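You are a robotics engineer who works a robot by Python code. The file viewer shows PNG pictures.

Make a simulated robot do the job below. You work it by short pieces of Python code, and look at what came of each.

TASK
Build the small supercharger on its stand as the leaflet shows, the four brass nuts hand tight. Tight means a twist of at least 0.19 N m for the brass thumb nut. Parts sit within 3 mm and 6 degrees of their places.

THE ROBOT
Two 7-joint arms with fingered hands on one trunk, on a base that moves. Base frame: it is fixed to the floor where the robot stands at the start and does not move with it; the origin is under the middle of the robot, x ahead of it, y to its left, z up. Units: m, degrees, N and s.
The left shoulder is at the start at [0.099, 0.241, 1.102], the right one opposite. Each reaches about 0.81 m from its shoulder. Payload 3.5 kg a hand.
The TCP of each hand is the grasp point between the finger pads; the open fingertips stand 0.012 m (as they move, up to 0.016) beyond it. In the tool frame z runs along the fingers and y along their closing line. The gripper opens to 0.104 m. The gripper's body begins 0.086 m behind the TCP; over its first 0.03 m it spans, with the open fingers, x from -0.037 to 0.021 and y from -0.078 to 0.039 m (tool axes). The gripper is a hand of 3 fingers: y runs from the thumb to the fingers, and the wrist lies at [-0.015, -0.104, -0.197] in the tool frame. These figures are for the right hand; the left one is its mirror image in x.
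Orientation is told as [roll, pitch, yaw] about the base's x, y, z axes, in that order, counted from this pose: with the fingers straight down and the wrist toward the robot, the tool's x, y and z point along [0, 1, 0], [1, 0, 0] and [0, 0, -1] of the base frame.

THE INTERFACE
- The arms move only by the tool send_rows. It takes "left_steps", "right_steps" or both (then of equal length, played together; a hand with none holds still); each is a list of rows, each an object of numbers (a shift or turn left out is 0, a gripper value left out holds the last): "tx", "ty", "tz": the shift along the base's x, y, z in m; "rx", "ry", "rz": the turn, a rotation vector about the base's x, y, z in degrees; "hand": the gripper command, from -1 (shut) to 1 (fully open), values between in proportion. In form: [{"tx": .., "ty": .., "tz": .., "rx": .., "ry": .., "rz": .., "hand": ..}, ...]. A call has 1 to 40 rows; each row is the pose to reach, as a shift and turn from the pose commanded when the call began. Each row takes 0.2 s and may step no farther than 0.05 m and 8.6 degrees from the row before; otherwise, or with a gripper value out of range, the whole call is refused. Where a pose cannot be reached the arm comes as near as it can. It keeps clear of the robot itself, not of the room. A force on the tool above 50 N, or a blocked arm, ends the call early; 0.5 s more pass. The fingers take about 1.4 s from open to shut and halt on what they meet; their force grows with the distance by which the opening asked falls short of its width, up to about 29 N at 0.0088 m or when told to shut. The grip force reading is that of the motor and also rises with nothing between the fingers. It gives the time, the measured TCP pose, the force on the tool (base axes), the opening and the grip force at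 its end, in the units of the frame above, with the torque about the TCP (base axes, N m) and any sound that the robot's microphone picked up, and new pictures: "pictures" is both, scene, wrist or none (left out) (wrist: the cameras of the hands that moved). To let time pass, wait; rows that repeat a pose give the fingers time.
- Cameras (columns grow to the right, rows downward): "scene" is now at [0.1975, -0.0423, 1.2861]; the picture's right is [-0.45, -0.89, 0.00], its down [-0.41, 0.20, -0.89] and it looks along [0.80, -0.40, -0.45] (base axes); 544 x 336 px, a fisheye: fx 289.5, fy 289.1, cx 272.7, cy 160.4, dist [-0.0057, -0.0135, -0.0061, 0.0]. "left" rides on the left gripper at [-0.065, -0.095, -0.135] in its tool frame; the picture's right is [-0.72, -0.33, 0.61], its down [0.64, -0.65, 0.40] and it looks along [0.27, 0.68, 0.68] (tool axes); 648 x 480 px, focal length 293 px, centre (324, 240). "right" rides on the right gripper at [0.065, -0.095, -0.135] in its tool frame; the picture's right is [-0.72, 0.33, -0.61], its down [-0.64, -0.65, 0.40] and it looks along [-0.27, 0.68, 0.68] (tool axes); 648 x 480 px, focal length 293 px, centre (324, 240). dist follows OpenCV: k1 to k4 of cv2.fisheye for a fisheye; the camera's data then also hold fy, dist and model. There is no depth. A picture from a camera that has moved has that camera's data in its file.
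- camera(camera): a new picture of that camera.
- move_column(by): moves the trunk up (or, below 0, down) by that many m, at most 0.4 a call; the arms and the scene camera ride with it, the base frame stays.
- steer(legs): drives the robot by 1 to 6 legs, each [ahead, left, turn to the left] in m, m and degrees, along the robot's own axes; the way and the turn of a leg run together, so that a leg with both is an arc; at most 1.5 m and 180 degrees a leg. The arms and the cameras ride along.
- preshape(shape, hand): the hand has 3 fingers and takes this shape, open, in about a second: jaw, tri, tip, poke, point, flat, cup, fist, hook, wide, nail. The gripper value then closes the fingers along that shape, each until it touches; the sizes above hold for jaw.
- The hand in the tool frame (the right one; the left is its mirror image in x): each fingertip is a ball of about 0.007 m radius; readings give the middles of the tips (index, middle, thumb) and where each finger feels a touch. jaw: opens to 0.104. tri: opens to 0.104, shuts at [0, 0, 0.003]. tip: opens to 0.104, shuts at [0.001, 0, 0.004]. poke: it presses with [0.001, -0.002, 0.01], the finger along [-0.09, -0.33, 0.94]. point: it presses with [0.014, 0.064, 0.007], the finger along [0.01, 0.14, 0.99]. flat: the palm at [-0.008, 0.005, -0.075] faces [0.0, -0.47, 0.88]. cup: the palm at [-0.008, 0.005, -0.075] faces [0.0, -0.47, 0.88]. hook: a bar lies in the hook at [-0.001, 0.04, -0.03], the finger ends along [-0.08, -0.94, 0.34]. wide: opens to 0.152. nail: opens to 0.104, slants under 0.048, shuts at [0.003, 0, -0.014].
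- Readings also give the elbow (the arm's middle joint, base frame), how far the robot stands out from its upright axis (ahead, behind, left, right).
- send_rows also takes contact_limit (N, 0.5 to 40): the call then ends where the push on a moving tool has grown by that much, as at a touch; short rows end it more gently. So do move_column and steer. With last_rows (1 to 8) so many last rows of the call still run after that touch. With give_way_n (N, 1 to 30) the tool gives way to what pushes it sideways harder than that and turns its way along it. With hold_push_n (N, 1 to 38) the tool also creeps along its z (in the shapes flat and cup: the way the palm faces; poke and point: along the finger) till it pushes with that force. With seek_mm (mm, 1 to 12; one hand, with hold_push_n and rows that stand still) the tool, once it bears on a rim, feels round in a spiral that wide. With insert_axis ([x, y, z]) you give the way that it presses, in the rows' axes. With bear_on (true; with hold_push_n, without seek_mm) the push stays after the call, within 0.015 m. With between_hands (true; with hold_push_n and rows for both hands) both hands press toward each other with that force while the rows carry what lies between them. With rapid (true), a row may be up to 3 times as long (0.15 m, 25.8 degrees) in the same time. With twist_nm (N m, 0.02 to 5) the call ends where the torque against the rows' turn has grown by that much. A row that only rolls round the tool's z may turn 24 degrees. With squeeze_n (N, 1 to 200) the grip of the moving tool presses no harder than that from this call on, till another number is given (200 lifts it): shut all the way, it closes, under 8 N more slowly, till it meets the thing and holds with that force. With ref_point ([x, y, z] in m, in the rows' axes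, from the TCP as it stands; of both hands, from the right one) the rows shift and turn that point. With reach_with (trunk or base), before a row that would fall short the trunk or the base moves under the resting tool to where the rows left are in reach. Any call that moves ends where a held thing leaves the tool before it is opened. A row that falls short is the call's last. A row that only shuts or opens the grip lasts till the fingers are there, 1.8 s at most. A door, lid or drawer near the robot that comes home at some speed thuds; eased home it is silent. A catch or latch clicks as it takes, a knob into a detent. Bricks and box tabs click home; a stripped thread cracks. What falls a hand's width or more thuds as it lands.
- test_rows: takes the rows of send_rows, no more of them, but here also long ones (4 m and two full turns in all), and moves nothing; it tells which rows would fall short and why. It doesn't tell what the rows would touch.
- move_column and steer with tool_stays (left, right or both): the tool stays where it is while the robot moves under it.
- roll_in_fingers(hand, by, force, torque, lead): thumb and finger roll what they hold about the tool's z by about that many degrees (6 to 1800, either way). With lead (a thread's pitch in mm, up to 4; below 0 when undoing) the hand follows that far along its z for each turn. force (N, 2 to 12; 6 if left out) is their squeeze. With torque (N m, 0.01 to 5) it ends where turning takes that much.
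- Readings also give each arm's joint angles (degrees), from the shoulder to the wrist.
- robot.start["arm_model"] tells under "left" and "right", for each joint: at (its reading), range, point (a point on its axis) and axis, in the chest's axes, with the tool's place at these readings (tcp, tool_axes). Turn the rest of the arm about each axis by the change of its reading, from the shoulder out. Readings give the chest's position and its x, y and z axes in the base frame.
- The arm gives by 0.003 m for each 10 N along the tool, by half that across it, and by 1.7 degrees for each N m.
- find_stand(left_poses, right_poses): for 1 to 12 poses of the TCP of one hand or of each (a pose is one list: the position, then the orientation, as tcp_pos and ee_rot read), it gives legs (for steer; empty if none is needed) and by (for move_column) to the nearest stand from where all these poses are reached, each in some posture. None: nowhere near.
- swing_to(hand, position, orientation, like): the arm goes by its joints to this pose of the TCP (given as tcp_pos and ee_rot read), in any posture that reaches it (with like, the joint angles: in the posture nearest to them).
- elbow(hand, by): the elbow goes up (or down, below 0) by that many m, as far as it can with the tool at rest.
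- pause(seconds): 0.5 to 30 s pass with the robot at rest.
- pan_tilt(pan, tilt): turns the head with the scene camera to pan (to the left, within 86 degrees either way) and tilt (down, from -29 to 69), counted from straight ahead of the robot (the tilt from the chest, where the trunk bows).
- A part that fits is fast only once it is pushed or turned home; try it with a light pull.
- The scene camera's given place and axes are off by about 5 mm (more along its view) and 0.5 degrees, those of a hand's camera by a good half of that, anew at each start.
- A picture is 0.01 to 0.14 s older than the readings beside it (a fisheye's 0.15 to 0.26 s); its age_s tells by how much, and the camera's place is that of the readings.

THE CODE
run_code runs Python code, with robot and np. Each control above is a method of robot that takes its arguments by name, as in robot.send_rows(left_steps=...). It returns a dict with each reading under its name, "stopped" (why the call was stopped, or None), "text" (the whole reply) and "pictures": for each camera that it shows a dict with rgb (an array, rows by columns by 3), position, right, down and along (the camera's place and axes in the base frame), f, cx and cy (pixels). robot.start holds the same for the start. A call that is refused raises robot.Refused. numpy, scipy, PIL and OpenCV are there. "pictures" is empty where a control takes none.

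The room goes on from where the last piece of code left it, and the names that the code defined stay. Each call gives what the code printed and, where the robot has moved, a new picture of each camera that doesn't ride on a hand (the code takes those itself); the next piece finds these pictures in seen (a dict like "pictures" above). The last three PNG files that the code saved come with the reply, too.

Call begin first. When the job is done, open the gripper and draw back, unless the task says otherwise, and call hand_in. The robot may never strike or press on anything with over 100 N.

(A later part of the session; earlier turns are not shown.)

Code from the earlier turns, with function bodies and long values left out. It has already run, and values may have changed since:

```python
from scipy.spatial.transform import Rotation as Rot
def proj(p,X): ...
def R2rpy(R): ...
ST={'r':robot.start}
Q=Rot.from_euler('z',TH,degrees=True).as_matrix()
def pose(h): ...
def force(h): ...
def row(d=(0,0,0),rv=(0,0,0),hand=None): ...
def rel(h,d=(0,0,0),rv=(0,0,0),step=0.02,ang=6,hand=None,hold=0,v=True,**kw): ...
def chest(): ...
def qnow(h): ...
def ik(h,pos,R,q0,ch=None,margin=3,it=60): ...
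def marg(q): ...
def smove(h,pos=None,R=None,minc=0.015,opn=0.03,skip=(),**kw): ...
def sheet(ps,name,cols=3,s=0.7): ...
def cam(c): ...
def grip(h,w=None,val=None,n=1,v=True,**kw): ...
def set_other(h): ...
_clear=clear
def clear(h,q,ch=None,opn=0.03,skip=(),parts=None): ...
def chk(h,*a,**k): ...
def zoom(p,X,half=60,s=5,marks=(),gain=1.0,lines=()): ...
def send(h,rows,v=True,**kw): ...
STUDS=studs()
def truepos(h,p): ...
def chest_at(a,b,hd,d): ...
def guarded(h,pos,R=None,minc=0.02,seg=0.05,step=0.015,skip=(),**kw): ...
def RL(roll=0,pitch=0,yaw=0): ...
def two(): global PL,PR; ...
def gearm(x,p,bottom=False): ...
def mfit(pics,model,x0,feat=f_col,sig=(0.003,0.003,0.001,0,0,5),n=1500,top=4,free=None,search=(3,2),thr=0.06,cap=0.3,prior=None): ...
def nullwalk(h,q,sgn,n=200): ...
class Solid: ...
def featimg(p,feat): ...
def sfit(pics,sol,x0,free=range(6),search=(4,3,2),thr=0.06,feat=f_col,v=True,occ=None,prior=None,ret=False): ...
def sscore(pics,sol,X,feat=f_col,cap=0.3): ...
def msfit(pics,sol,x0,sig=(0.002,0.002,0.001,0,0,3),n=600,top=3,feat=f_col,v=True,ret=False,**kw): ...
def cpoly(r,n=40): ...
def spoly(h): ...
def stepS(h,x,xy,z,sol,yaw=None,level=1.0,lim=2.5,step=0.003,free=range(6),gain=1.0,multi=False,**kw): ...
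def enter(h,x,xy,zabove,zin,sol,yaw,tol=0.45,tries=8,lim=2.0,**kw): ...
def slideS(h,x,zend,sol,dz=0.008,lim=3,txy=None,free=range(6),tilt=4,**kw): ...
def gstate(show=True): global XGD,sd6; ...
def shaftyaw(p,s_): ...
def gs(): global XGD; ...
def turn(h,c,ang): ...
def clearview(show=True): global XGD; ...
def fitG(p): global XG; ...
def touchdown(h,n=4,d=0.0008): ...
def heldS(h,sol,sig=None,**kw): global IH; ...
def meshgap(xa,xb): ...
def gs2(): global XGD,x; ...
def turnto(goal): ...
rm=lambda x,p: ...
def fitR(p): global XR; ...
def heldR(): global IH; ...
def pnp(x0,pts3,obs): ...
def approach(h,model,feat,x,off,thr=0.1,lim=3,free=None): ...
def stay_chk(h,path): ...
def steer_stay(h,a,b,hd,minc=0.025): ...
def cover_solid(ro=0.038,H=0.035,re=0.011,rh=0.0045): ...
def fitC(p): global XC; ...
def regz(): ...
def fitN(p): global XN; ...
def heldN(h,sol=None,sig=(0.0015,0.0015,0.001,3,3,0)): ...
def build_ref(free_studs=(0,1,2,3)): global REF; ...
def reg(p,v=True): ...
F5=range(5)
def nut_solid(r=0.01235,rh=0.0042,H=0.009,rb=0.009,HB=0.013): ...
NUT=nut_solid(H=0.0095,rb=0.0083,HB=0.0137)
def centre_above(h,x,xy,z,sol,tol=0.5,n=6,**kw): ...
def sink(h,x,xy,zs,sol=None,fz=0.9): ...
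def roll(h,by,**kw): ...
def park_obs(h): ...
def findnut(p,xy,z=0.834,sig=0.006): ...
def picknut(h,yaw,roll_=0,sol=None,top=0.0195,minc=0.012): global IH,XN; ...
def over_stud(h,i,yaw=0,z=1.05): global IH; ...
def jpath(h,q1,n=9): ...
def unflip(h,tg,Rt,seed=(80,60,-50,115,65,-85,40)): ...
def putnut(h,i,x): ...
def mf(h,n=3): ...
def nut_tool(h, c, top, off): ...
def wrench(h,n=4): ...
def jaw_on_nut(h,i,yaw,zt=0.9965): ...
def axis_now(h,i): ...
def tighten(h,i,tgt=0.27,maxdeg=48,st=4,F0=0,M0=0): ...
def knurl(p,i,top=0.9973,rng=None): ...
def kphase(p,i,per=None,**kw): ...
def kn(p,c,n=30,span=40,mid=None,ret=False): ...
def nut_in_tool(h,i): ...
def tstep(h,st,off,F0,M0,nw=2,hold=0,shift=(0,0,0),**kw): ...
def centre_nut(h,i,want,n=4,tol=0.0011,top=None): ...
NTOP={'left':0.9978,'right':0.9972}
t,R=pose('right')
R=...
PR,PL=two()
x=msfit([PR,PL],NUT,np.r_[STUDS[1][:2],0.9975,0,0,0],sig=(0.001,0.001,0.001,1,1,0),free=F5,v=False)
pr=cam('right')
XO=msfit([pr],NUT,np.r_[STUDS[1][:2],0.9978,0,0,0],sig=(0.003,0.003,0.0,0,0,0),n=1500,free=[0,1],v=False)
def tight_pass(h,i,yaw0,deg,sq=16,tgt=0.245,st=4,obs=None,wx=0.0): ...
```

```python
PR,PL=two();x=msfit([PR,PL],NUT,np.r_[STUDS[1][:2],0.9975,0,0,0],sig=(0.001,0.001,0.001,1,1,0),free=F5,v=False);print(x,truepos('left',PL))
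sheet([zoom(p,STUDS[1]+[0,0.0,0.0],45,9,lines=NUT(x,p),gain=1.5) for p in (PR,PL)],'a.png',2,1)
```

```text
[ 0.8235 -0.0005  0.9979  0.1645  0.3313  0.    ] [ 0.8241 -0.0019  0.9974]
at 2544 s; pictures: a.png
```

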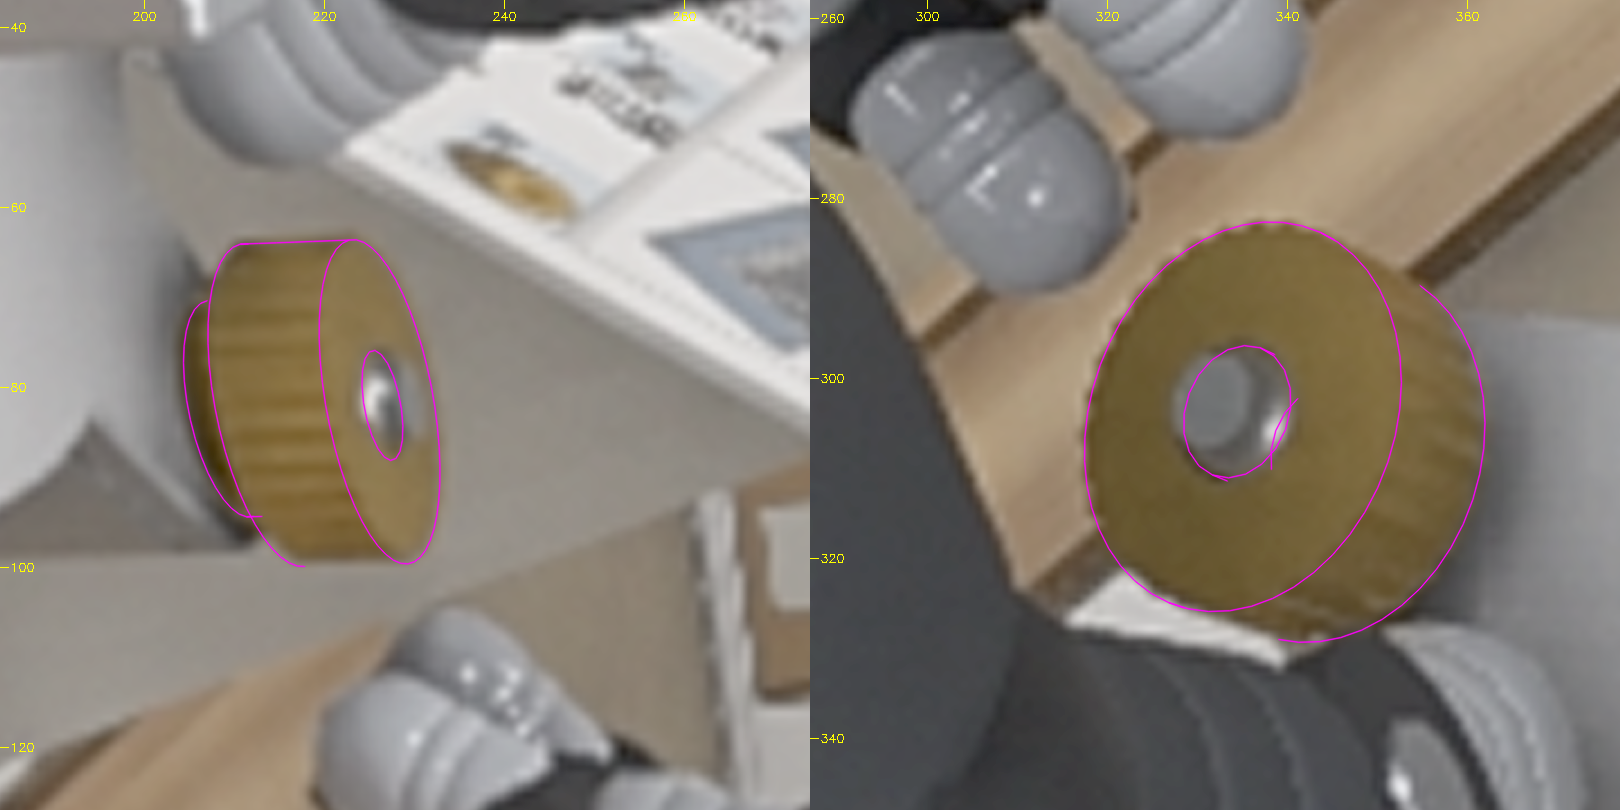

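```python
def tight_pass(h,i,yaw0,deg,sq=12,tgt=0.245,st=4,obs=None,wx=0.0,wz=-0.0008,wmin=0.012):
    s=1 if h=='left' else -1
    y=R2rpy(pose(h)[1])[2]
    if abs(yaw0-y)>3:
        t,R=pose(h);Rt=RL(0,0,yaw0);rel(h,(0,0,0),Rot.from_matrix(Rt@R.T).as_rotvec(degrees=True),ang=6,hold=1,ref_point=R@np.array([0.0,-0.002,0]),v=False,contact_limit=5)
    p,x,it=centre_nut(h,i,(wx*s,-0.002,wz),n=5,tol=0.0012)
    F0,M0=wrench(h,5)
    def ph():
        if obs is None:return ''
        pr=cam(obs);xr=sfit([pr],NUT,XO,free=[0,1],search=(3,2,1.5),v=False);a,b=kn(pr,xr);return f'{b} ({a})'
    print(ph())
    grip(h,val=-1,n=2,squeeze_n=5,v=False);grip(h,val=-1,n=2,squeeze_n=sq);F=force(h)-F0;Ms=[];ws=[];res='end'
    print(ph())
    for k in range(int(deg/st)):
        sh=np.r_[np.clip(F[:2],-4,4)*0.0001,0]
        Mz,F,r=tstep(h,st,it,F0,M0,nw=2,shift=sh,ang=5);print(ph());Ms.append(Mz);ws.append(ST['r'][h+'_width'])
        if np.mean(Ms[-2:])>tgt and len(Ms)>1:res='TIGHT';break
        if np.linalg.norm(F)>8 or ws[-1]<wmin or r['stopped'] or (len(Ms)>2 and Mz<max(Ms)-0.1):res='slip/force';break
    grip(h,0.038,v=False);print(res,ph())
    return res,Ms
res,Ms=tight_pass('left',1,10,56,obs='right')
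```

```text
in tool [ 1.2 -1.2 -0.4]
  in tool [ 1.6 -1.4 -1.3]
  in tool [-0.1 -2.1 -2. ]
-3.1 (1.27)
w 0.0137 gf 11.2 tips [[-0.0063, 0.0129, 0.0042], [0.0108, 0.0103, 0.0044], [0.0005, -0.0186, 0.0027]] {'left_touch': [[-0.0054, 0.0099, 0.004], [0.0072, 0.0059, 0.0043], [-0.0015, -0.0135, 0.0033]]}
-2.8 (0.85)
5.8 [0.826  0.0003 0.9968] Mz 0.067 0.033 [-1.2  0.5 -0.1] 0.0139 11.9 [[-6.3, 12.9], [11.4, 9.0], [-1.2, -18.9]] -3.9 (1.37)
2.0 [ 0.8247 -0.0014  0.9972] Mz 0.050 0.017 [-1.1  0.4 -0.9] 0.0086 8.4 [[-6.5, 9.5], [11.0, 5.9], [0.0, -14.7]] 4.9 (1.85)
slip/force -3.7 (1.84)
at 2554 s; pictures: scene
```

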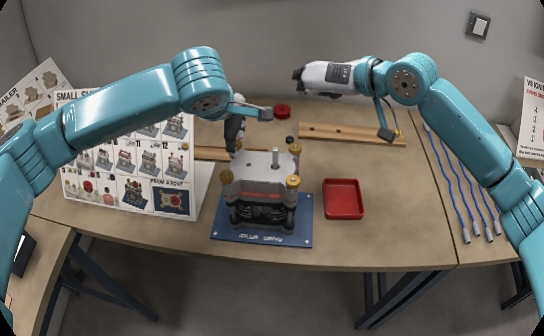

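```python
print(chk('left',None,RL(0,0,-62),0.01,('studs',)))
res,Ms=tight_pass('left',1,-8,52,obs='right',sq=14,wx=-0.0005)
```

```text
((0.05, 'leaf', 'wrist'), 0.0001, array([ 83.,  36., -74.,  83.,  90., -61., -20.]))
  in tool [-1.2 -1.3 -1.6]
-3.7 (2.67)
w 0.0145 gf 13.4 tips [[-0.0057, 0.0116, 0.0034], [0.0112, 0.0073, 0.0032], [-0.0002, -0.0165, 0.0022]] {'left_touch': [[-0.0051, 0.0099, 0.0029], [0.0072, 0.0073, 0.008], [-0.0001, -0.0137, 0.0029]]}
2.7 (3.04)
-12.0 [ 0.8239 -0.0006  0.9977] Mz 0.050 0.040 [-1.7 -1.2 -0.4] 0.0107 13.8 [[-4.7, 10.2], [11.2, 7.3], [-1.2, -15.1]] 3.2 (3.51)
slip/force -3.7 (2.51)
at 2562 s; pictures: scene
```

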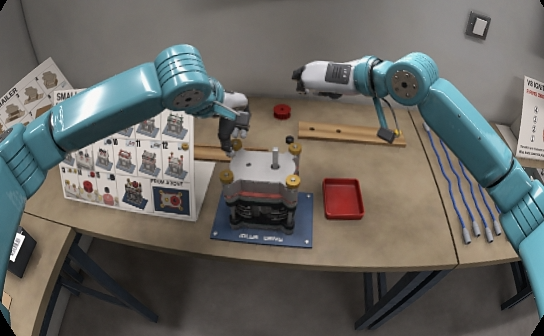

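```python
def probe(h,sq=14):
    grip(h,val=-1,n=2,squeeze_n=sq,v=False);r=send(h,[row()]*4,v=False)
    T=np.array(r[h+'_fingertips']);C=r.get(h+'_touch')
    d=[None if c is None else ((np.array(c)-t)*1000).round(1).tolist() for c,t in zip(C,T)]
    print(R2rpy(pose(h)[1])[2].round(1),pose(h)[0],r[h+'_width'],r[h+'_finger_force'],(T[:,1]*1000).round(1),d,force(h).round(1))
    grip(h,0.034,v=False)
for wz in (0.0012,):
  for yaw in (-8,-2,4,10,16):
    t,R=pose('left');rel('left',(0,0,0),Rot.from_matrix(RL(0,0,yaw)@R.T).as_rotvec(degrees=True),ang=6,hold=1,ref_point=R@np.array([0.0,-0.002,0]),v=False)
    p,x,it=centre_nut('left',1,(0,-0.002,wz),n=3,tol=0.0013)
    probe('left')
```

```text
in tool [-0.6 -1.2  0.1]
-8.5 [ 0.8239 -0.0008  0.9982] 0.016 11.5 [ 14.5  10.1 -18.1] [[1.8, -4.7, -0.4], [-4.2, -3.6, 0.0], [-0.2, 5.3, -0.5]] [-0.6  0.1 -0.6]
  in tool [-1.6 -1.8  0.2]
  in tool [-0.4 -0.3  0.8]
  in tool [-0.  -0.5  0.9]
-2.1 [ 0.8245 -0.0037  0.9981] 0.0091 14.2 [  7.8  10.2 -13.9] [[2.5, -0.3, 2.6], [-0.1, -2.1, 0.6], [-0.1, 2.4, 0.4]] [-3.4 -2.6 -0.6]
  in tool [-0.3 -2.8 -0.1]
  in tool [ 0.1 -2.3 -0. ]
3.7 [ 0.8259 -0.0031  0.9981] 0.015 14.1 [  9.5  10.5 -17.3] [[1.5, -1.5, -0.9], [-5.3, -2.2, 6.4], [1.2, 3.6, 0.0]] [-0.4 -1.2 -0.9]
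  in tool [-0.1 -3.1  0.8]
10.3 [ 0.826  -0.0018  0.9987] 0.0173 9.8 [ 13.1  10.2 -19.9] [[1.7, -5.7, 0.6], [-2.9, -4.1, 0.6], [-0.2, 5.7, 0.3]] [ 1.5  1.4 -0.3]
  in tool [ 1.8 -1.5  1.4]
  in tool [-2.2 -2.2  0.3]
  in tool [-0.4 -3.2  1.3]
15.9 [ 0.8259 -0.0006  0.9985] 0.0155 9.8 [ 11.6  11.  -20.2] [[1.1, -2.9, 0.1], [-3.3, -5.2, 1.2], [-0.9, 4.8, 0.0]] [1.5 1.6 0.6]
at 2589 s; pictures: scene
```

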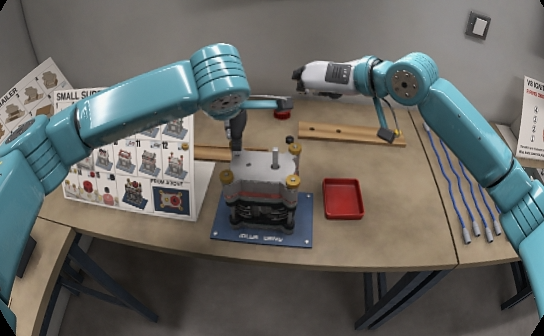

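```python
def tight_pass(h,i,yaw0,yaw1,sq=13,tgt=0.245,st=4,obs=None,wx=-0.0005,wz=0.001,wmin=0.0115,tries=4):
    s=1 if h=='left' else -1
    def ph():
        if obs is None:return ''
        pr=cam(obs);xr=sfit([pr],NUT,XO,free=[0,1],search=(3,2,1.5),v=False);a,b=kn(pr,xr);return f'{b} ({a})'
    for tr in range(tries):
        y=R2rpy(pose(h)[1])[2];y0=yaw0-6*tr
        if abs(y0-y)>2:
            t,R=pose(h);rel(h,(0,0,0),Rot.from_matrix(RL(0,0,y0)@R.T).as_rotvec(degrees=True),ang=6,hold=1,ref_point=R@np.array([0.0,-0.002,0]),v=False,contact_limit=5)
        p,x,it=centre_nut(h,i,(wx*s,-0.0025,wz),n=5,tol=0.0012)
        F0,M0=wrench(h,5);print('open',ph())
        grip(h,val=-1,n=2,squeeze_n=sq,v=False);r=send(h,[row()]*2,v=False);T=np.array(r[h+'_fingertips'])
        print(r[h+'_width'],r[h+'_finger_force'],T[:,1],ph())
        if (T[0,1]+T[1,1])/2-T[2,1]>0.029 and T[0,1]>T[1,1]:break
        grip(h,0.036,v=False)
    else: return 'nogrip',[]
    F=force(h)-F0;Ms=[];ws=[];res='end'
    for k in range(int((y0-yaw1)/st)):
        sh=np.r_[np.clip(F[:2],-4,4)*0.0001,0]
        Mz,F,r=tstep(h,st,np.array([0.0005*s,-0.003,0]),F0,M0,nw=2,shift=sh,ang=5);print(ph());Ms.append(Mz);ws.append(ST['r'][h+'_width'])
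        if np.mean(Ms[-2:])>tgt and len(Ms)>1:res='TIGHT';break
        if np.linalg.norm(F)>8 or ws[-1]<wmin or r['stopped'] or (len(Ms)>2 and Mz<max(Ms)-0.1):res='slip/force';break
    grip(h,0.038,v=False);print(res,ph())
    return res,Ms
res,Ms=tight_pass('left',1,12,-56,obs='right')
```

```text
in tool [ 0.8 -2.3  1.4]
  in tool [-1.3 -1.1  1.6]
  in tool [-1.5 -4.1  0.7]
  in tool [ 2.6 -2.6  1.4]
  in tool [ 0.6 -2.9  1.6]
open -3.4 (1.1)
0.0154 11.7 [ 0.0132  0.0101 -0.0185] -4.5 (0.94)
8.2 [ 0.8255 -0.0001  0.9987] Mz 0.030 0.036 [-0.6  0.8 -0.1] 0.0155 13.3 [[-6.9, 13.4], [11.6, 10.4], [-1.5, -18.5]] -4.6 (1.46)
4.2 [ 0.8255 -0.0005  0.9985] Mz 0.117 0.064 [-1.2  2.1  0.4] 0.015 12.9 [[-6.1, 12.9], [12.7, 9.8], [-1.5, -18.5]] 5.9 (1.23)
0.3 [ 0.8258 -0.0008  0.999 ] Mz 0.128 0.097 [-1.4  3.1  0.6] 0.015 13.1 [[-6.0, 13.7], [10.8, 9.8], [-1.5, -18.5]] 1.7 (2.11)
-3.5 [ 0.8257 -0.0006  0.999 ] Mz 0.134 0.109 [-1.1  0.7 -0.1] 0.0149 12.7 [[-6.0, 13.7], [10.8, 9.8], [-1.5, -18.5]] -0.7 (1.48)
-7.6 [ 0.8255 -0.0006  0.9989] Mz 0.134 0.140 [0.8 0.4 0.9] 0.0151 12.8 [[-6.0, 13.7], [10.8, 9.8], [-0.6, -17.5]] -4.2 (2.46)
-11.8 [ 0.8256 -0.0008  0.9989] Mz 0.177 0.149 [0.1 0.5 0.1] 0.0153 13.4 [[-6.0, 13.7], [10.8, 9.8], [0.2, -17.7]] 4.5 (2.89)
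-15.5 [ 0.8253 -0.0008  0.9998] Mz 0.140 0.091 [ 0.2 -0.7  0.4] 0.0142 13.3 [[-6.1, 12.3], [10.8, 8.6], [1.8, -17.2]] 0.8 (2.79)
-19.5 [ 0.8253 -0.001   0.9997] Mz 0.074 0.056 [-2.1  0.4  0.4] 0.0133 13.0 [[-6.1, 12.3], [11.8, 7.7], [0.9, -16.9]] 0.9 (3.31)
-23.7 [ 0.8252 -0.0008  0.9997] Mz 0.090 0.102 [-2.3  2.6 -0. ] 0.0142 12.6 [[-6.1, 12.3], [11.8, 7.7], [-0.1, -16.6]] 1.0 (3.55)
-27.5 [ 0.8255 -0.0018  0.9987] Mz 0.029 0.085 [-1.7  1.7 -0.7] 0.0105 13.2 [[-5.7, 8.5], [10.8, 8.1], [0.8, -15.0]] -0.2 (3.24)
slip/force 2.0 (2.71)
at 2610 s; pictures: scene
```

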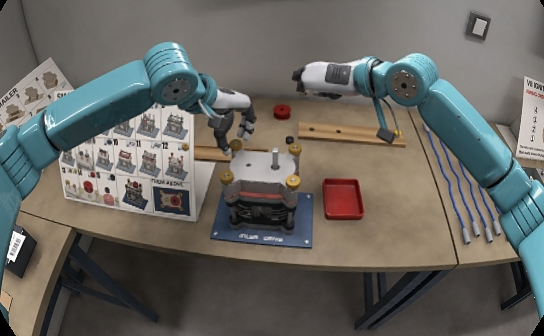

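```python
def good_grip(h,i,yaw0,sq=15,wx=-0.0005,wz=0.0005,tries=4,dy=6):
    s=1 if h=='left' else -1
    for tr in range(tries):
        y=R2rpy(pose(h)[1])[2];y0=yaw0-dy*tr
        if abs(y0-y)>2:
            t,R=pose(h);rel(h,(0,0,0),Rot.from_matrix(RL(0,0,y0)@R.T).as_rotvec(degrees=True),ang=6,hold=1,ref_point=R@np.array([0.0,-0.002,0]),v=False,contact_limit=5)
        p,x,it=centre_nut(h,i,(wx*s,-0.0025,wz),n=4,tol=0.0013)
        F0,M0=wrench(h,4)
        grip(h,val=-1,n=2,squeeze_n=sq,v=False);r=send(h,[row()]*2,v=False);T=np.array(r[h+'_fingertips'])
        print('grip',round(y0),r[h+'_width'],r[h+'_finger_force'],T[:,1])
        if (T[0,1]+T[1,1])/2-T[2,1]>0.029 and T[0,1]>T[1,1]:return F0,M0
        grip(h,0.036,v=False)
    return None
def phs(obs):
    pr=cam(obs);xr=sfit([pr],NUT,XO,free=[0,1],search=(3,2,1.5),v=False);a,b=kn(pr,xr);return f'{b} ({a})'
def quick(h,i,yaw0,segs=(18,12,12,12),obs=None,tgt=0.26,**kw):
    s=1 if h=='left' else -1
    g=good_grip(h,i,yaw0,**kw)
    if g is None:return 'nogrip'
    F0,M0=g;res='end';Ms=[]
    for sg in segs:
        t,R=pose(h);ro=R@np.array([0.0005*s,-0.003,0])
        r=rel(h,(0,0,0),(0,0,-sg),ang=6,ref_point=ro,v=False,twist_nm=0.33)
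        F=force(h)-F0;Mz=(Q.T@np.array(r[h+'_moment'])-M0)[2]+np.cross(-ro,F)[2];Ms.append(Mz)
        print(R2rpy(pose(h)[1])[2].round(1),pose(h)[0],'Mz %.3f'%Mz,F.round(1),r[h+'_width'],r[h+'_finger_force'],np.round(np.array(r[h+'_fingertips'])[:,:2]*1000,1).tolist(),phs(obs) if obs else '')
        if Mz>tgt or r['stopped']:
            F,M=wrench(h,3);print('  held Mz %.3f'%((M-M0)[2]+np.cross(-ro,F-F0)[2]));res='TIGHT';break
        if np.linalg.norm(F)>8 or r[h+'_width']<0.011 or Mz<max(Ms)-0.08:res='slip';break
    grip(h,0.038,v=False);print(res);return res
res=quick('left',1,12,obs='right')
```

```text
in tool [-0.5 -3.1  1.6]
grip 12 0.0139 11.0 [ 0.0142  0.0098 -0.0197]
-6.3 [0.825  0.0005 0.998 ] Mz 0.069 [0.5 4.5 0. ] 0.0099 14.9 [[-7.6, 11.0], [11.6, 6.8], [0.2, -14.3]] 0.0 (2.13)
slip
at 2618 s; pictures: scene
```

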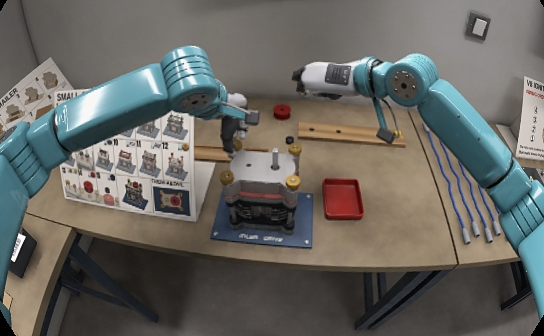

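```python
g=good_grip('left',1,8,sq=14);F0,M0=g
xn=np.r_[STUDS[1][:2],0.9979,0,0,0];ims=[];ims2=[]
def snap():
    pr=cam('right');pl=cam('left');ims.append(zoom(pr,XO[:3],40,6,lines=NUT(XO,pr),gain=1.4));t,R=pose('left');ims2.append(zoom(pl,t,40,6,gain=1.4))
snap()
for k in range(8):
    Mz,F,r=tstep('left',4,np.array([0.0005,-0.003,0]),F0,M0,nw=1,ang=5);T=np.array(r['left_fingertips']);print([None if c is None else ((np.array(c)-t)*1000).round(1).tolist() for c,t in zip(ST['r']['left_touch'],T)])
    if k==2 or r['left_width']<0.011:snap()
    if r['left_width']<0.011:break
grip('left',0.038,v=False);snap()
sheet(ims+ims2,'a.png',len(ims),1)
```

```text
in tool [-2.   0.4 -1.1]
  in tool [-1.4 -3.6  0.5]
grip 8 0.0134 9.7 [ 0.0093  0.0089 -0.0182]
  in tool [ 0.7 -4.4  1.1]
  in tool [-2.1 -1.2 -1.3]
  in tool [ 0.9 -1.6  1.9]
  in tool [ 0.7 -3.3  2. ]
grip 2 0.0133 12.5 [ 0.0084  0.0076 -0.0174]
  in tool [-0.3 -4.7  1.5]
  in tool [ 0.2 -0.7  0.2]
  in tool [-2.2  0.3  0.2]
  in tool [-1.9 -4.9  0.5]
grip -4 0.0139 10.1 [ 0.01    0.0083 -0.0224]
-8.1 [0.8293 0.0002 0.9986] Mz 0.043 0.031 [0.1 0.5 0.3] 0.0139 10.4 [[-5.9, 10.0], [11.1, 7.1], [-1.5, -22.2]] [[1.1, -3.3, 0.0], [-3.0, -4.3, 0.0], [0.0, 5.5, -0.8]]
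-11.8 [0.8291 0.0004 0.9988] Mz 0.073 0.069 [ 0.   3.1 -0.9] 0.0137 14.5 [[-7.7, 10.8], [11.0, 5.6], [-1.5, -22.2]] [[-1.4, -4.8, -0.3], [-3.3, -6.0, -1.0], [-0.3, 5.5, 0.0]]
-15.5 [ 0.8289 -0.0002  0.999 ] Mz 0.123 0.134 [ 0.9  4.8 -1.2] 0.0132 13.7 [[-7.3, 9.9], [11.0, 5.6], [-0.8, -21.5]] [[1.0, -4.1, 0.0], [-2.9, -3.4, -0.5], [-1.1, 5.8, 0.5]]
-19.7 [ 0.8276 -0.0019  0.9997] Mz 0.151 0.125 [ 0.9  1.5 -1.3] 0.0118 14.3 [[-7.3, 9.9], [11.0, 5.6], [-0.8, -21.5]] [[2.6, -3.6, 0.0], [-2.6, -2.0, 0.0], [0.1, 5.9, 0.3]]
-23.8 [ 0.8275 -0.0023  1.    ] Mz 0.113 0.116 [-1.4  3.  -2. ] 0.012 14.1 [[-7.3, 9.9], [11.0, 5.6], [-0.8, -21.5]] [[1.8, -3.5, -0.3], [-3.4, -2.6, 0.0], [-0.1, 5.6, 0.3]]
-27.5 [ 0.8281 -0.0013  1.0006] Mz 0.146 0.155 [-1.1  2.7 -2.4] 0.012 14.2 [[-7.3, 9.9], [11.0, 5.6], [-0.8, -21.5]] [[2.8, -2.9, 0.6], [-3.4, -2.5, 1.5], [0.0, 5.4, 0.2]]
-31.6 [ 0.828  -0.0014  1.0006] Mz 0.166 0.175 [-1.4  3.1 -2.4] 0.0128 14.2 [[-7.3, 9.9], [11.0, 5.6], [-0.8, -21.5]] [[3.2, -2.9, 0.6], [-2.9, -1.8, 1.1], [0.8, 5.4, 0.5]]
-35.6 [ 0.828  -0.0017  1.0005] Mz 0.189 0.160 [-1.8  1.4 -0.8] 0.0128 13.9 [[-7.3, 9.9], [11.0, 5.6], [-0.8, -21.5]] [[2.5, -3.0, 0.1], [-3.2, -2.6, 1.4], [1.0, 5.2, 0.2]]
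at 2650 s; pictures: scene, a.png
```

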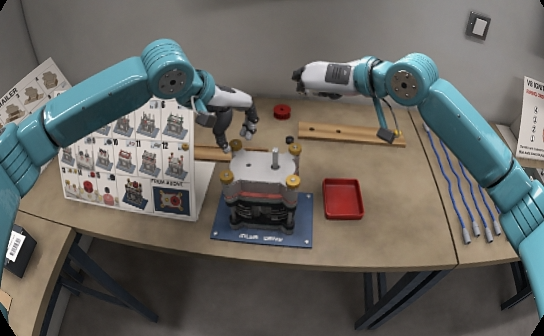

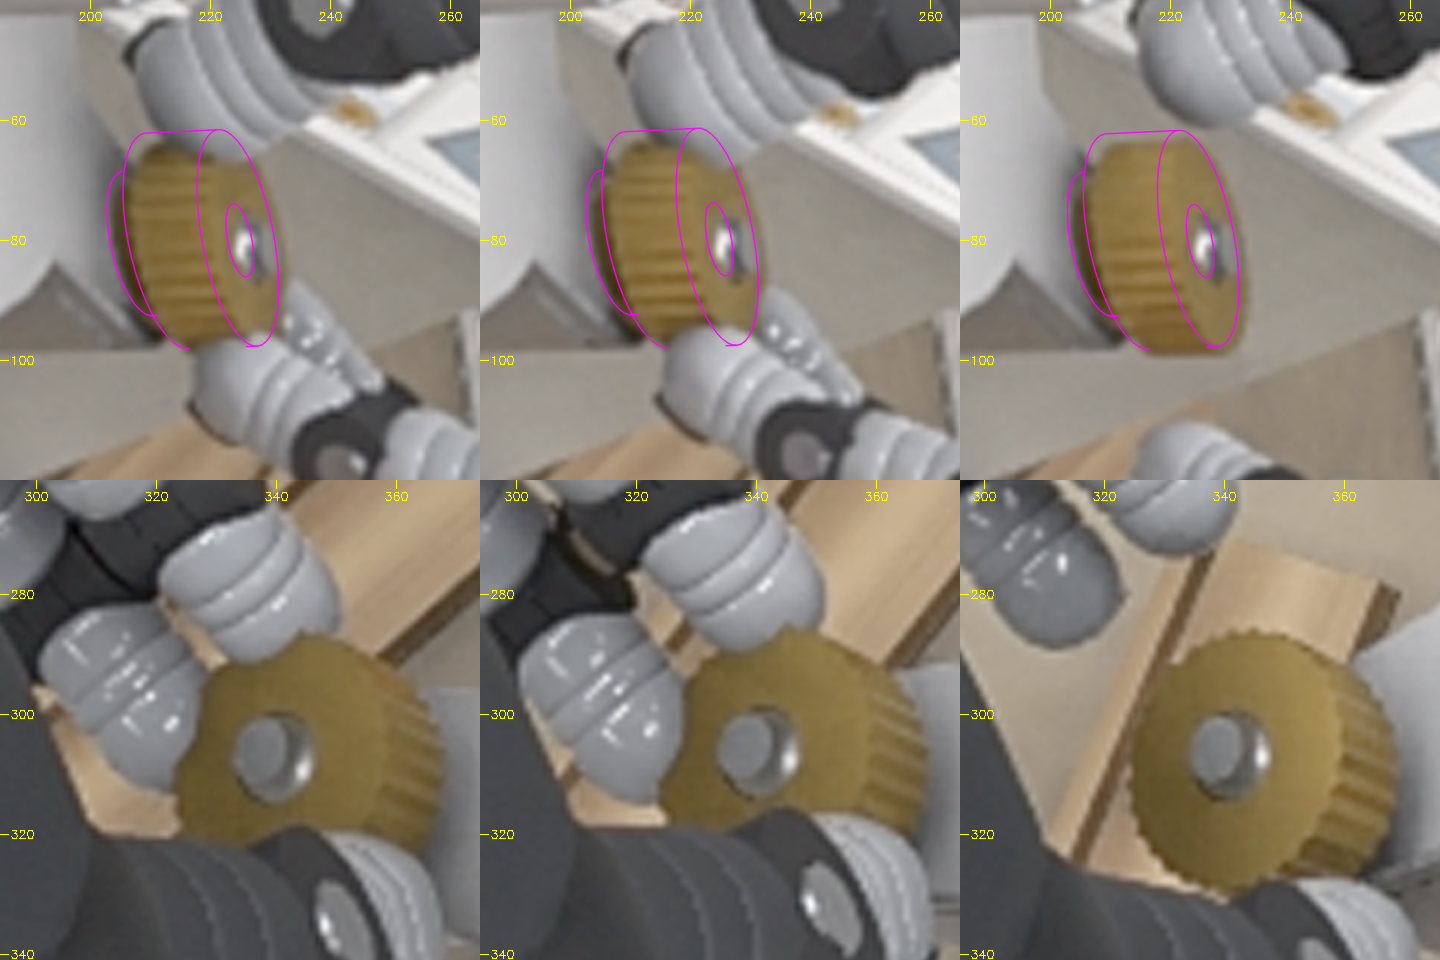

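```python
def good_grip(h,i,yaw0,sq=15,wx=-0.001,wy=-0.005,wz=0.0003,tries=4,dy=4):
    s=1 if h=='left' else -1
    for tr in range(tries):
        y=R2rpy(pose(h)[1])[2];y0=yaw0-dy*tr
        if abs(y0-y)>2:
            t,R=pose(h);rel(h,(0,0,0),Rot.from_matrix(RL(0,0,y0)@R.T).as_rotvec(degrees=True),ang=6,hold=1,ref_point=R@np.array([0.0,-0.004,0]),v=False,contact_limit=5)
        p,x,it=centre_nut(h,i,(wx*s,wy,wz),n=4,tol=0.0013)
        F0,M0=wrench(h,4)
        grip(h,val=-1,n=2,squeeze_n=sq,v=False);r=send(h,[row()]*2,v=False);T=np.array(r[h+'_fingertips'])
        print('grip',round(y0),r[h+'_width'],r[h+'_finger_force'],T[:,1])
        if (T[0,1]+T[1,1])/2-T[2,1]>0.0285 and T[0,1]>T[1,1]-0.0005 and T[2,1]<-0.0195:return F0,M0,it
        grip(h,0.038,v=False)
    return None
def tpass(h,i,yaw0,yaw1,obs=None,tgt=0.245,st=4,**kw):
    s=1 if h=='left' else -1
    g=good_grip(h,i,yaw0,**kw)
    if g is None:return 'nogrip'
    F0,M0,it=g;F=force(h)-F0;Ms=[];res='end';y0=R2rpy(pose(h)[1])[2]
    if obs:print(phs(obs))
    for k in range(int((y0-yaw1)/st)):
        sh=np.r_[np.clip(F[:2],-4,4)*0.0001,np.clip(F[2],-3,3)*0.00012]
        Mz,F,r=tstep(h,st,it,F0,M0,nw=1,shift=sh,ang=5);print(phs(obs) if obs else '');Ms.append(Mz)
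        if len(Ms)>2 and np.mean(Ms[-3:])>tgt:res='TIGHT';break
        if np.linalg.norm(F)>8 or ST['r'][h+'_width']<0.009 or r['stopped'] or (len(Ms)>2 and Mz<max(Ms)-0.11):res='slip/force';break
    grip(h,0.04,v=False);print(res);return res
res=tpass('left',1,10,-58,obs='right',sq=16)
```

```text
in tool [-1.3 -5.1 -0.7]
grip 10 0.0126 16.3 [ 0.0089  0.0069 -0.0221]
4.3 (0.78)
6.0 [0.828  0.0001 0.9976] Mz 0.090 0.092 [-0.5  2.2 -0.1] 0.0117 16.2 [[-9.0, 7.1], [11.3, 6.9], [-0.2, -21.9]] 3.0 (1.08)
1.7 [ 0.8297 -0.0011  0.9991] Mz 0.068 0.047 [-0.3 -0.8 -1.4] 0.0116 16.3 [[-5.7, 9.3], [11.2, 8.0], [-0.2, -21.9]] 2.1 (1.09)
-2.2 [ 0.829  -0.002   0.9991] Mz 0.064 0.111 [ 0.4 -3.6 -1. ] 0.0116 16.7 [[-4.6, 8.7], [11.2, 8.0], [-0.2, -21.9]] 1.5 (1.76)
-6.2 [ 0.8289 -0.0023  0.9993] Mz 0.132 0.136 [-0.3 -4.8 -0.4] 0.011 15.5 [[-4.6, 8.7], [11.0, 7.8], [-0.8, -23.0]] 0.3 (1.74)
-9.9 [ 0.8295 -0.0037  0.9994] Mz 0.200 0.134 [-0.6 -3.2  0.4] 0.0126 15.6 [[-4.6, 8.7], [10.9, 7.7], [-0.8, -23.0]] 1.7 (1.96)
-14.1 [ 0.8284 -0.0009  0.9994] Mz -0.001 0.051 [ 2.9  4.3 -0.2] 0.0109 16.2 [[-8.3, 9.2], [10.8, 7.0], [4.3, -21.3]] 0.4 (2.79)
slip/force
at 2666 s; pictures: scene
```

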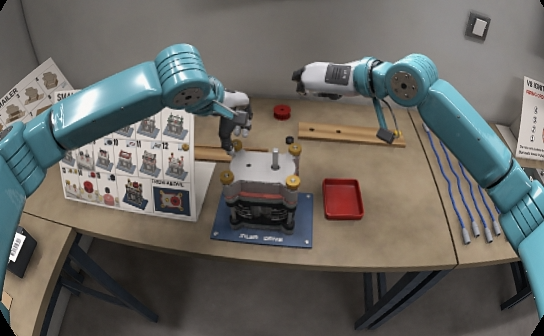

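```python
for j in range(2):
    res=tpass('left',1,10-5*j,-58,obs='right',sq=20,wx=-0.0015)
    if res=='TIGHT':break
```

```text
in tool [-0.  -6.1  1.2]
  in tool [-0.1 -6.1  1.3]
grip 10 0.0137 14.1 [ 0.0103  0.0088 -0.0205]
-4.3 (0.27)
5.8 [ 0.8287 -0.0005  0.9978] Mz 0.072 0.094 [ 0.2  1.1 -0.3] 0.0134 19.4 [[-7.1, 11.2], [10.8, 8.8], [-1.3, -20.3]] 2.2 (0.15)
2.0 [ 0.8287 -0.0004  0.9979] Mz 0.175 0.146 [-0.7  3.1  0.2] 0.0133 20.4 [[-7.1, 11.2], [10.9, 7.9], [-1.3, -19.3]] -0.5 (0.85)
-1.9 [ 0.829  -0.0009  0.998 ] Mz 0.175 0.156 [0.6 1.4 0.7] 0.0134 20.4 [[-6.0, 10.8], [11.2, 9.2], [-2.3, -20.4]] -1.0 (1.15)
-5.8 [ 0.8274 -0.0019  0.9984] Mz 0.157 0.185 [-0.8 -0.4 -0.5] 0.0133 20.1 [[-6.0, 11.1], [11.8, 7.7], [-2.3, -20.4]] -2.3 (1.49)
-9.7 [ 0.8276 -0.0025  0.9984] Mz 0.241 0.192 [-0.3 -0.9 -0.9] 0.0133 20.2 [[-5.7, 9.9], [11.8, 7.7], [-2.3, -20.4]] -1.6 (1.67)
-14.0 [ 0.8267 -0.0033  0.9986] Mz 0.171 0.230 [-0.6 -2.8  0.2] 0.0134 19.4 [[-5.7, 9.9], [11.9, 9.5], [-1.2, -20.4]] 3.2 (2.9)
-17.6 [ 0.8276 -0.0041  0.9983] Mz 0.240 0.247 [-1.4 -1.5  0.7] 0.0127 20.2 [[-6.9, 9.5], [11.9, 9.5], [0.6, -20.7]] 0.4 (3.54)
-22.6 [ 0.8271 -0.0059  0.9976] Mz 0.074 -0.130 [-3.2 -2.1 -0.4] 0.0082 19.9 [[-6.6, 5.2], [10.2, 6.6], [6.9, -16.4]] -1.7 (2.18)
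slip/force
  in tool [ 1.6 -4.2  2.2]
  in tool [-1.1 -3.1  0.3]
  in tool [-0.9 -5.3 -1.3]
  in tool [-0.8 -3.2 -0.1]
grip 5 0.0116 13.3 [ 0.0104  0.0061 -0.0218]
-0.6 (1.54)
1.3 [0.8294 0.0007 0.9982] Mz 0.045 0.105 [-0.8  1.3 -0.5] 0.0109 19.9 [[-6.0, 11.1], [11.0, 4.5], [-1.2, -21.2]] -1.2 (1.64)
-2.5 [0.8295 0.0011 0.9983] Mz 0.129 0.132 [-0.6  0.4  0.4] 0.0109 19.6 [[-4.8, 10.4], [10.2, 4.9], [-2.2, -20.6]] -1.6 (1.46)
-6.6 [ 0.829  -0.0002  0.9994] Mz 0.105 0.114 [-0.3  1.3  2.3] 0.0051 20.6 [[-7.4, 7.1], [11.6, 3.9], [-1.0, -18.7]] -3.2 (2.31)
slip/force
at 2693 s; pictures: scene
```

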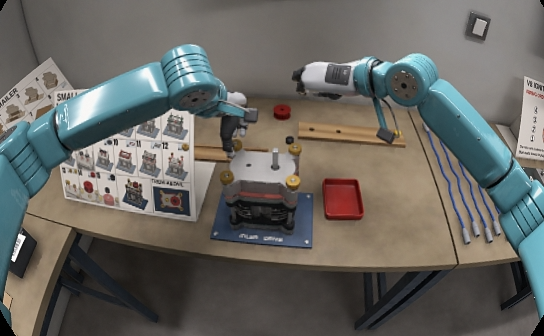

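```python
def tpass(h,i,yaw0,yaw1,obs=None,tgt=0.25,st=4,first=8,**kw):
    s=1 if h=='left' else -1
    g=good_grip(h,i,yaw0,**kw)
    if g is None:return 'nogrip'
    F0,M0,it=g;F=force(h)-F0;Ms=[];res='end';y0=R2rpy(pose(h)[1])[2]
    if obs:print(phs(obs))
    for k in range(int((y0-yaw1-first)/st)+1):
        sh=np.r_[np.clip(F[:2],-4,4)*0.00005,np.clip(F[2],-3,3)*0.00012]
        Mz,F,r=tstep(h,st if k else first,np.array([0.0005*s,-0.004,0]),F0,M0,nw=1,shift=sh,ang=5);print(phs(obs) if obs else '');Ms.append(Mz)
        if len(Ms)>1 and np.mean(Ms[-2:])>tgt:res='TIGHT';break
        if np.linalg.norm(F)>8 or ST['r'][h+'_width']<0.009 or r['stopped'] or (len(Ms)>2 and Mz<max(Ms)-0.11):res='slip/force';break
    grip(h,0.04,v=False);print(res,phs(obs) if obs else '');return res
for j in range(3):
    res=tpass('left',1,(-14,-2,-8)[j],-60,obs='right',sq=20,wx=-0.0005,wy=-0.0055,wz=0.0008)
    if res=='TIGHT':break
```

```text
in tool [-2.9 -5.  -0.4]
  in tool [-0.1 -5.4  0.3]
grip -14 0.0127 14.6 [ 0.0098  0.0072 -0.0217]
-2.1 (2.37)
-22.1 [ 0.8292 -0.0005  0.999 ] Mz 0.005 0.049 [-0.8  3.3 -0.9] 0.0122 20.3 [[-6.6, 9.4], [10.8, 6.5], [0.9, -20.6]] -0.7 (3.15)
-25.8 [ 0.8293 -0.0005  0.999 ] Mz 0.100 0.058 [ 1.7  4.9 -0.3] 0.0123 20.0 [[-6.6, 9.4], [10.8, 6.5], [1.8, -19.9]] -0.8 (3.28)
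-29.8 [ 0.8293 -0.0004  0.9993] Mz 0.050 0.028 [ 0.6  2.8 -1.9] 0.0123 20.2 [[-5.7, 11.0], [10.6, 4.8], [-1.2, -19.8]] -0.6 (3.52)
-34.0 [ 0.8289 -0.0011  0.9994] Mz -0.009 0.055 [ 2.6  3.5 -0.6] 0.0123 20.6 [[-3.8, 10.6], [10.7, 5.7], [-1.2, -19.8]] -0.0 (3.5)
-37.7 [ 0.8293 -0.001   0.9993] Mz 0.083 0.118 [ 0.9  2.6 -0.6] 0.0122 20.0 [[-6.0, 11.1], [10.6, 5.1], [-1.6, -19.4]] -1.1 (3.79)
-41.7 [ 0.8296 -0.0003  0.999 ] Mz 0.156 0.168 [ 1.3  2.5 -0.5] 0.0122 20.4 [[-5.4, 11.5], [10.6, 5.1], [-0.7, -19.8]] -0.5 (3.95)
-45.6 [ 0.8296 -0.0003  0.9991] Mz 0.216 0.230 [ 1.5  2.9 -1. ] 0.0121 19.9 [[-5.8, 11.8], [9.9, 4.2], [-1.2, -19.6]] -0.5 (4.37)
-49.9 [ 0.8295 -0.0008  0.9992] Mz 0.309 0.228 [ 0.7  3.3 -1.1] 0.0121 19.2 [[-5.8, 11.8], [9.9, 4.2], [-0.9, -19.8]] -0.4 (4.3)
-54.3 [ 0.8338 -0.0034  1.0012] Mz 0.270 0.039 [15.5 -5.  -0.3] 0.0045 20.2 [[-5.6, 6.7], [10.9, 4.1], [7.1, -2.0]] -0.9 (4.04)
slip/force -0.2 (3.39)
  in tool [-1.  -4.8  0.7]
grip -2 0.0126 13.8 [ 0.0112  0.0056 -0.0208]
-2.6 (1.73)
-9.9 [0.8288 0.0005 0.9985] Mz 0.113 0.131 [-2.6  0.7 -0. ] 0.0112 20.0 [[-7.7, 10.8], [10.2, 6.0], [-2.1, -20.4]] -2.6 (2.33)
-13.6 [0.8263 0.0006 0.9979] Mz 0.148 0.206 [-1.8 -0.5  0.8] 0.0112 20.2 [[-7.7, 10.8], [10.8, 6.2], [-2.5, -19.2]] -2.6 (2.77)
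-17.5 [0.8261 0.0002 0.9977] Mz 0.206 0.244 [-0.7 -1.3  0.3] 0.0116 19.7 [[-7.5, 11.1], [10.8, 5.6], [-2.5, -19.2]] -2.8 (2.86)
-21.4 [0.8277 0.0021 0.999 ] Mz 0.284 0.195 [1.4 3.4 0.4] 0.0097 19.9 [[-9.3, 12.0], [11.8, 5.2], [5.2, -17.4]] -0.2 (3.14)
-25.2 [0.8304 0.0031 0.9982] Mz 0.223 0.158 [3.6 6.  0.6] 0.006 19.9 [[-8.1, 11.5], [9.7, -0.2], [2.0, -18.0]] -0.5 (3.11)
slip/force -0.2 (2.65)
  in tool [-4.  -6.4  0.3]
  in tool [ 0.  -3.8  1.2]
  in tool [ 0.3 -3.8  1.3]
  in tool [-1.6 -5.8  0.4]
grip -8 0.013 13.5 [ 0.01    0.007  -0.0231]
-2.4 (2.04)
-16.8 [ 0.8298 -0.0009  0.9984] Mz 0.072 0.108 [-2.4 -1.2  0.2] 0.0121 20.1 [[-6.2, 8.3], [11.6, 7.0], [-3.2, -23.6]] -2.0 (2.23)
-20.8 [ 0.8294 -0.0008  0.9987] Mz 0.092 0.084 [0.2 2.3 0.4] 0.0117 20.0 [[-5.9, 10.0], [10.7, 6.6], [-0.7, -22.0]] -0.9 (2.82)
-24.7 [ 0.8306 -0.0011  0.9992] Mz 0.106 0.094 [ 1.   4.9 -0.8] 0.0064 20.0 [[-7.5, 9.6], [11.6, 1.0], [5.2, -20.4]] -1.5 (3.82)
slip/force -0.6 (2.82)
at 2738 s; pictures: scene
```

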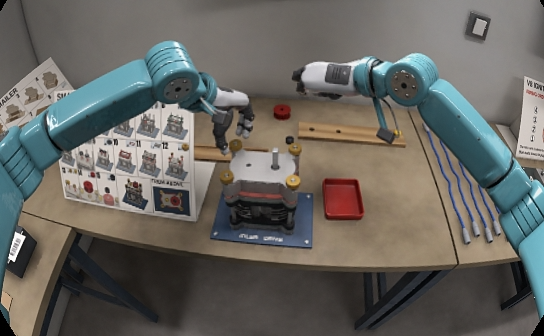

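```python
r=rel('left',(0,0,0.05),step=0.008,contact_limit=4)
for B in [(0.257,-0.122,0),(0.24,0.02,0),(0.22,0.06,0)]:
  ch=chest_at(*B,0.12);print(B)
  for i,yaws in ((2,(55,30,5,-10)),(3,(10,-15,-40))):
    q=np.array([54,26,-43,108,26,-96,47.])
    for yaw in yaws:
        q,e=ik('right',np.r_[STUDS[i][:2],0.998],RL(0,0,yaw),q,ch);print(' ',i,yaw,q.round(),round(e,4),round(marg(q)),_clear('right',q,ch,0.02,('other','studs'))[:1])
```

```text
l [ 0.8296 -0.0024  1.0501] [ -0.4   0.3 -24.9] F [ 0.7  0.4 -0.6] M [ 0.03 -0.02 -0.02] w 0.0407 gf 0.0 q [ 86  35 -72  96  63 -72  34] 
   > left joints allow a turn about the tool's z of: [90.0, -130.0] | stops so far: 1
(0.257, -0.122, 0)
  2 55 [ 69.  11. -50.  79.  56. -77.  -4.] 0.0 34 [(0.044, 'shaft', 'fing')]
  2 30 [ 67.  10. -53.  87.  38. -83.  26.] 0.0001 32 [(0.037, 'shaft', 'thumb')]
  2 5 [ 67.   4. -55.  87.  24. -95.  51.] 0.0001 20 [(0.025, 'shaft', 'thumb')]
  2 -10 [  68.   -0.  -56.   83.   17. -102.   63.] 0.0001 13 [(0.017, 'shaft', 'thumb')]
  3 10 [  59.    7.  -54.  108.   21. -106.   53.] 0.0 9 [(0.019, 'shaft', 'fing')]
  3 -15 [  76.    7.  -74.  102.   33. -112.   91.] 0.0001 3 [(0.03, 'shaft', 'fing')]
  3 -40 [  93.    1.  -91.   90.   56. -112.  124.] 0.0 3 [(0.041, 'shaft', 'fing')]
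(0.24, 0.02, 0)
  2 55 [ 66.  27. -43.  82.  68. -79. -18.] 0.0 36 [(0.044, 'shaft', 'fing')]
  2 30 [ 63.  29. -45.  93.  50. -80.  14.] 0.0 35 [(0.037, 'shaft', 'thumb')]
  2 5 [ 63.  25. -47.  97.  33. -90.  41.] 0.0001 25 [(0.025, 'shaft', 'thumb')]
  2 -10 [ 64.  21. -49.  96.  25. -98.  55.] 0.0001 17 [(0.017, 'shaft', 'thumb')]
  3 10 [ 53.  29. -42. 118.  33. -99.  43.] 0.0 16 [(0.019, 'shaft', 'fing')]
  3 -15 [  60.   26.  -53.  116.   26. -112.   70.] 0.0001 3 [(0.03, 'shaft', 'fing')]
  3 -40 [  87.   27.  -84.  109.   49. -112.  114.] 0.0001 3 [(0.041, 'shaft', 'fing')]
(0.22, 0.06, 0)
  2 55 [ 67.  29. -41.  75.  71. -79. -26.] 0.0001 36 [(0.044, 'shaft', 'fing')]
  2 30 [ 64.  31. -43.  87.  54. -77.   7.] 0.0 38 [(0.037, 'shaft', 'thumb')]
  2 5 [ 64.  29. -45.  93.  37. -86.  36.] 0.0001 29 [(0.025, 'shaft', 'thumb')]
  2 -10 [ 64.  25. -47.  92.  28. -94.  51.] 0.0001 21 [(0.017, 'shaft', 'thumb')]
  3 10 [ 53.  34. -38. 115.  37. -94.  38.] 0.0001 21 [(0.019, 'shaft', 'fing')]
  3 -15 [  54.   27.  -42.  114.   22. -110.   59.] 0.0 5 [(0.03, 'shaft', 'fing')]
  3 -40 [  80.   32.  -75.  108.   42. -112.  103.] 0.0 3 [(0.041, 'shaft', 'fing')]
at 2741 s; pictures: scene
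```

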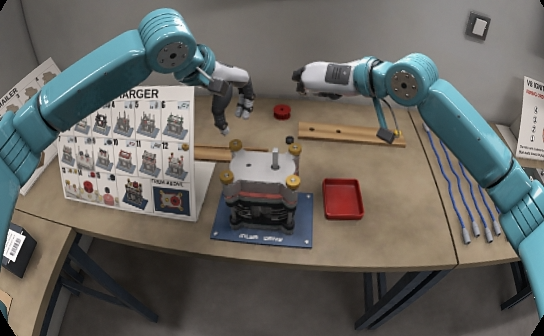

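```python
ch=chest()
for h,i,yaws in (('left',3,(5,-10,-30,-50,-70)),('left',2,(45,30,15,0,-15)),('right',3,(80,100,120,135)),('right',2,(30,55,80,100))):
    q=qnow('left') if h=='left' else np.array([60,20,-45,100,50,-80,0.])
    for yaw in yaws:
        q,e=ik(h,np.r_[STUDS[i][:2],0.998],RL(0,0,yaw),q,ch);print(h,i,yaw,q.round(),round(e,4),round(marg(q)),_clear(h,q,ch,0.02,('other','studs'))[:2])
```

```text
left 3 5 [  82.   14.  -81.  107.   41. -101.   89.] 0.0001 14 [(0.02, 'shaft', 'fing'), (0.193, 'leaf', 'fing')]
left 3 -10 [ 83.  19. -81. 110.  43. -90.  76.] 0.0001 25 [(0.027, 'shaft', 'fing'), (0.199, 'leaf', 'fing')]
left 3 -30 [ 83.  25. -81. 110.  50. -75.  55.] 0.0 34 [(0.037, 'shaft', 'fing'), (0.2, 'leaf', 'thumb')]
left 3 -50 [ 84.  28. -81. 106.  63. -63.  30.] 0.0001 38 [(0.045, 'shaft', 'fing'), (0.186, 'leaf', 'wrist')]
left 3 -70 [ 85.  28. -80.  99.  81. -59.  -1.] 0.0001 45 [(0.038, 'shaft', 'thumb'), (0.173, 'leaf', 'wrist')]
left 2 45 [  85.   -5.  -78.   67.   38. -109.  105.] 0.0 6 [(0.043, 'shaft', 'thumb'), (0.162, 'leaf', 'fing')]
left 2 30 [  85.    2.  -79.   76.   39. -103.   96.] 0.0001 12 [(0.037, 'shaft', 'thumb'), (0.164, 'leaf', 'palm')]
left 2 15 [ 85.   7. -80.  83.  40. -95.  85.] 0.0001 20 [(0.03, 'shaft', 'thumb'), (0.166, 'leaf', 'palm')]
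left 2 0 [ 85.  12. -80.  88.  43. -86.  73.] 0.0001 29 [(0.022, 'shaft', 'thumb'), (0.17, 'leaf', 'palm')]
left 2 -15 [ 84.  16. -80.  89.  47. -76.  58.] 0.0 39 [(0.014, 'shaft', 'thumb'), (0.165, 'leaf', 'wrist')]
right 3 80 [ 63.  15. -48.  94.  69. -84. -20.] 0.0 31 [(0.024, 'shaft', 'fing'), (0.179, 'leaf', 'fing')]
right 3 100 [ 67.  12. -49.  82.  80. -89. -43.] 0.0 26 [(0.034, 'shaft', 'fing'), (0.182, 'leaf', 'fing')]
right 3 120 [ 72.   7. -51.  69.  88. -97. -65.] 0.0 18 [(0.042, 'shaft', 'fing'), (0.188, 'leaf', 'fing')]
right 3 135 [  76.    2.  -53.   58.   90. -104.  -81.] 0.0 11 [(0.043, 'shaft', 'thumb'), (0.192, 'monitor', 'fore')]
right 2 30 [ 63.   8. -48.  88.  34. -85.  24.] 0.0001 30 [(0.037, 'shaft', 'thumb'), (0.168, 'leaf', 'fing')]
right 2 55 [ 66.  10. -47.  81.  53. -79.  -5.] 0.0001 33 [(0.044, 'shaft', 'fing'), (0.16, 'leaf', 'fing')]
right 2 80 [ 71.   7. -46.  65.  71. -82. -37.] 0.0 30 [(0.033, 'shaft', 'fing'), (0.157, 'leaf', 'fing')]
right 2 100 [ 78.   1. -47.  47.  79. -89. -64.] 0.0 24 [(0.024, 'shaft', 'fing'), (0.159, 'leaf', 'fing')]
at 2741 s; pictures: none, as the robot has not moved
```

```python
t,R=pose('right');smove('right',t+[-0.02,-0.09,-0.02],R,opn=0.005,minc=0.03)
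pr=cam('right');print(proj(pr,STUDS[3]),proj(pr,STUDS[2]))
guarded('left',(0.80,-0.02,1.07),RL(0,0,-15),minc=0.02)
guarded('left',(0.735,-0.115,1.07),RL(0,0,-10),minc=0.02)
p=jaw_on_nut('left',3,-10,zt=0.9985)
PR,PL=two();x=msfit([PR,PL],NUT,np.r_[STUDS[3][:2],0.9975,0,0,0],sig=(0.001,0.001,0.001,1,1,0),free=F5,v=False);print(x)
pr=cam('right');XO=msfit([pr],NUT,np.r_[STUDS[3][:2],0.9975,0,0,0],sig=(0.003,0.003,0.0,0,0,0),n=1500,free=[0,1],v=False);print(XO,kn(pr,XO))
sheet([zoom(p,STUDS[3]+[0,0.0,0.0],65,6,lines=NUT(x,p),gain=1.4) for p in (PR,PL)],'a.png',2,1)
```

```text
r [ 0.8874 -0.232   1.0565] [-45.9 -14.6  89.7] F [0.4 0.3 0.1] M [ 0.03 -0.05 -0.03] w 0.0039 gf 0.1 q [ 63  39 -51  94  77 -40 -62] 
   > right joints allow a turn about the tool's z of: [90.0, -220.0] | stops so far: 1
[214.9753 -36.9096] [248.7654 116.836 ]
l [ 0.7991 -0.0199  1.0697] [ -0.1   0.4 -15.6] F [-0.   0.1  0.3] M [-0.05  0.02  0.02] w 0.0407 gf 0.1 q [ 88  34 -72 105  58 -82  52] 
   clear [(0.056, 'studs', 'fing'), (0.066, 'shaft', 'fing')]
l [ 0.7357 -0.1152  1.0701] [-0.2  0.4 -9.7] F [ 0.1  0.4 -0.4] M [0.05 0.01 0.04] w 0.0407 gf 0.0 q [ 91  18 -75 110  53 -96  75] 
   clear [(0.048, 'shaft', 'fing'), (0.056, 'studs', 'fing')]
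l [ 0.7382 -0.116   1.0334] [  0.2   0.  -10.3] F [ 0.1 -0.2 -0.4] M [-0.   -0.03 -0.01] w 0.0407 gf 0.0 q [ 87  19 -79 110  48 -92  76] 
   clear [(0.025, 'studs', 'thumb'), (0.029, 'shaft', 'fing')]
  goto err [-0.3  0.5 -1.8] 1
  goto err [-0.9 -0.   0.4] 2
true [ 0.7384 -0.1173  0.9981] tg [ 0.7376 -0.1172  0.9985] None
[ 0.7381 -0.1157  0.9969 -0.6646 -0.1218  0.    ]
[ 0.7479 -0.1169  0.9975  0.      0.      0.    ] (np.float64(1.06), np.float64(-1.2))
at 2752 s; pictures: scene, a.png
```

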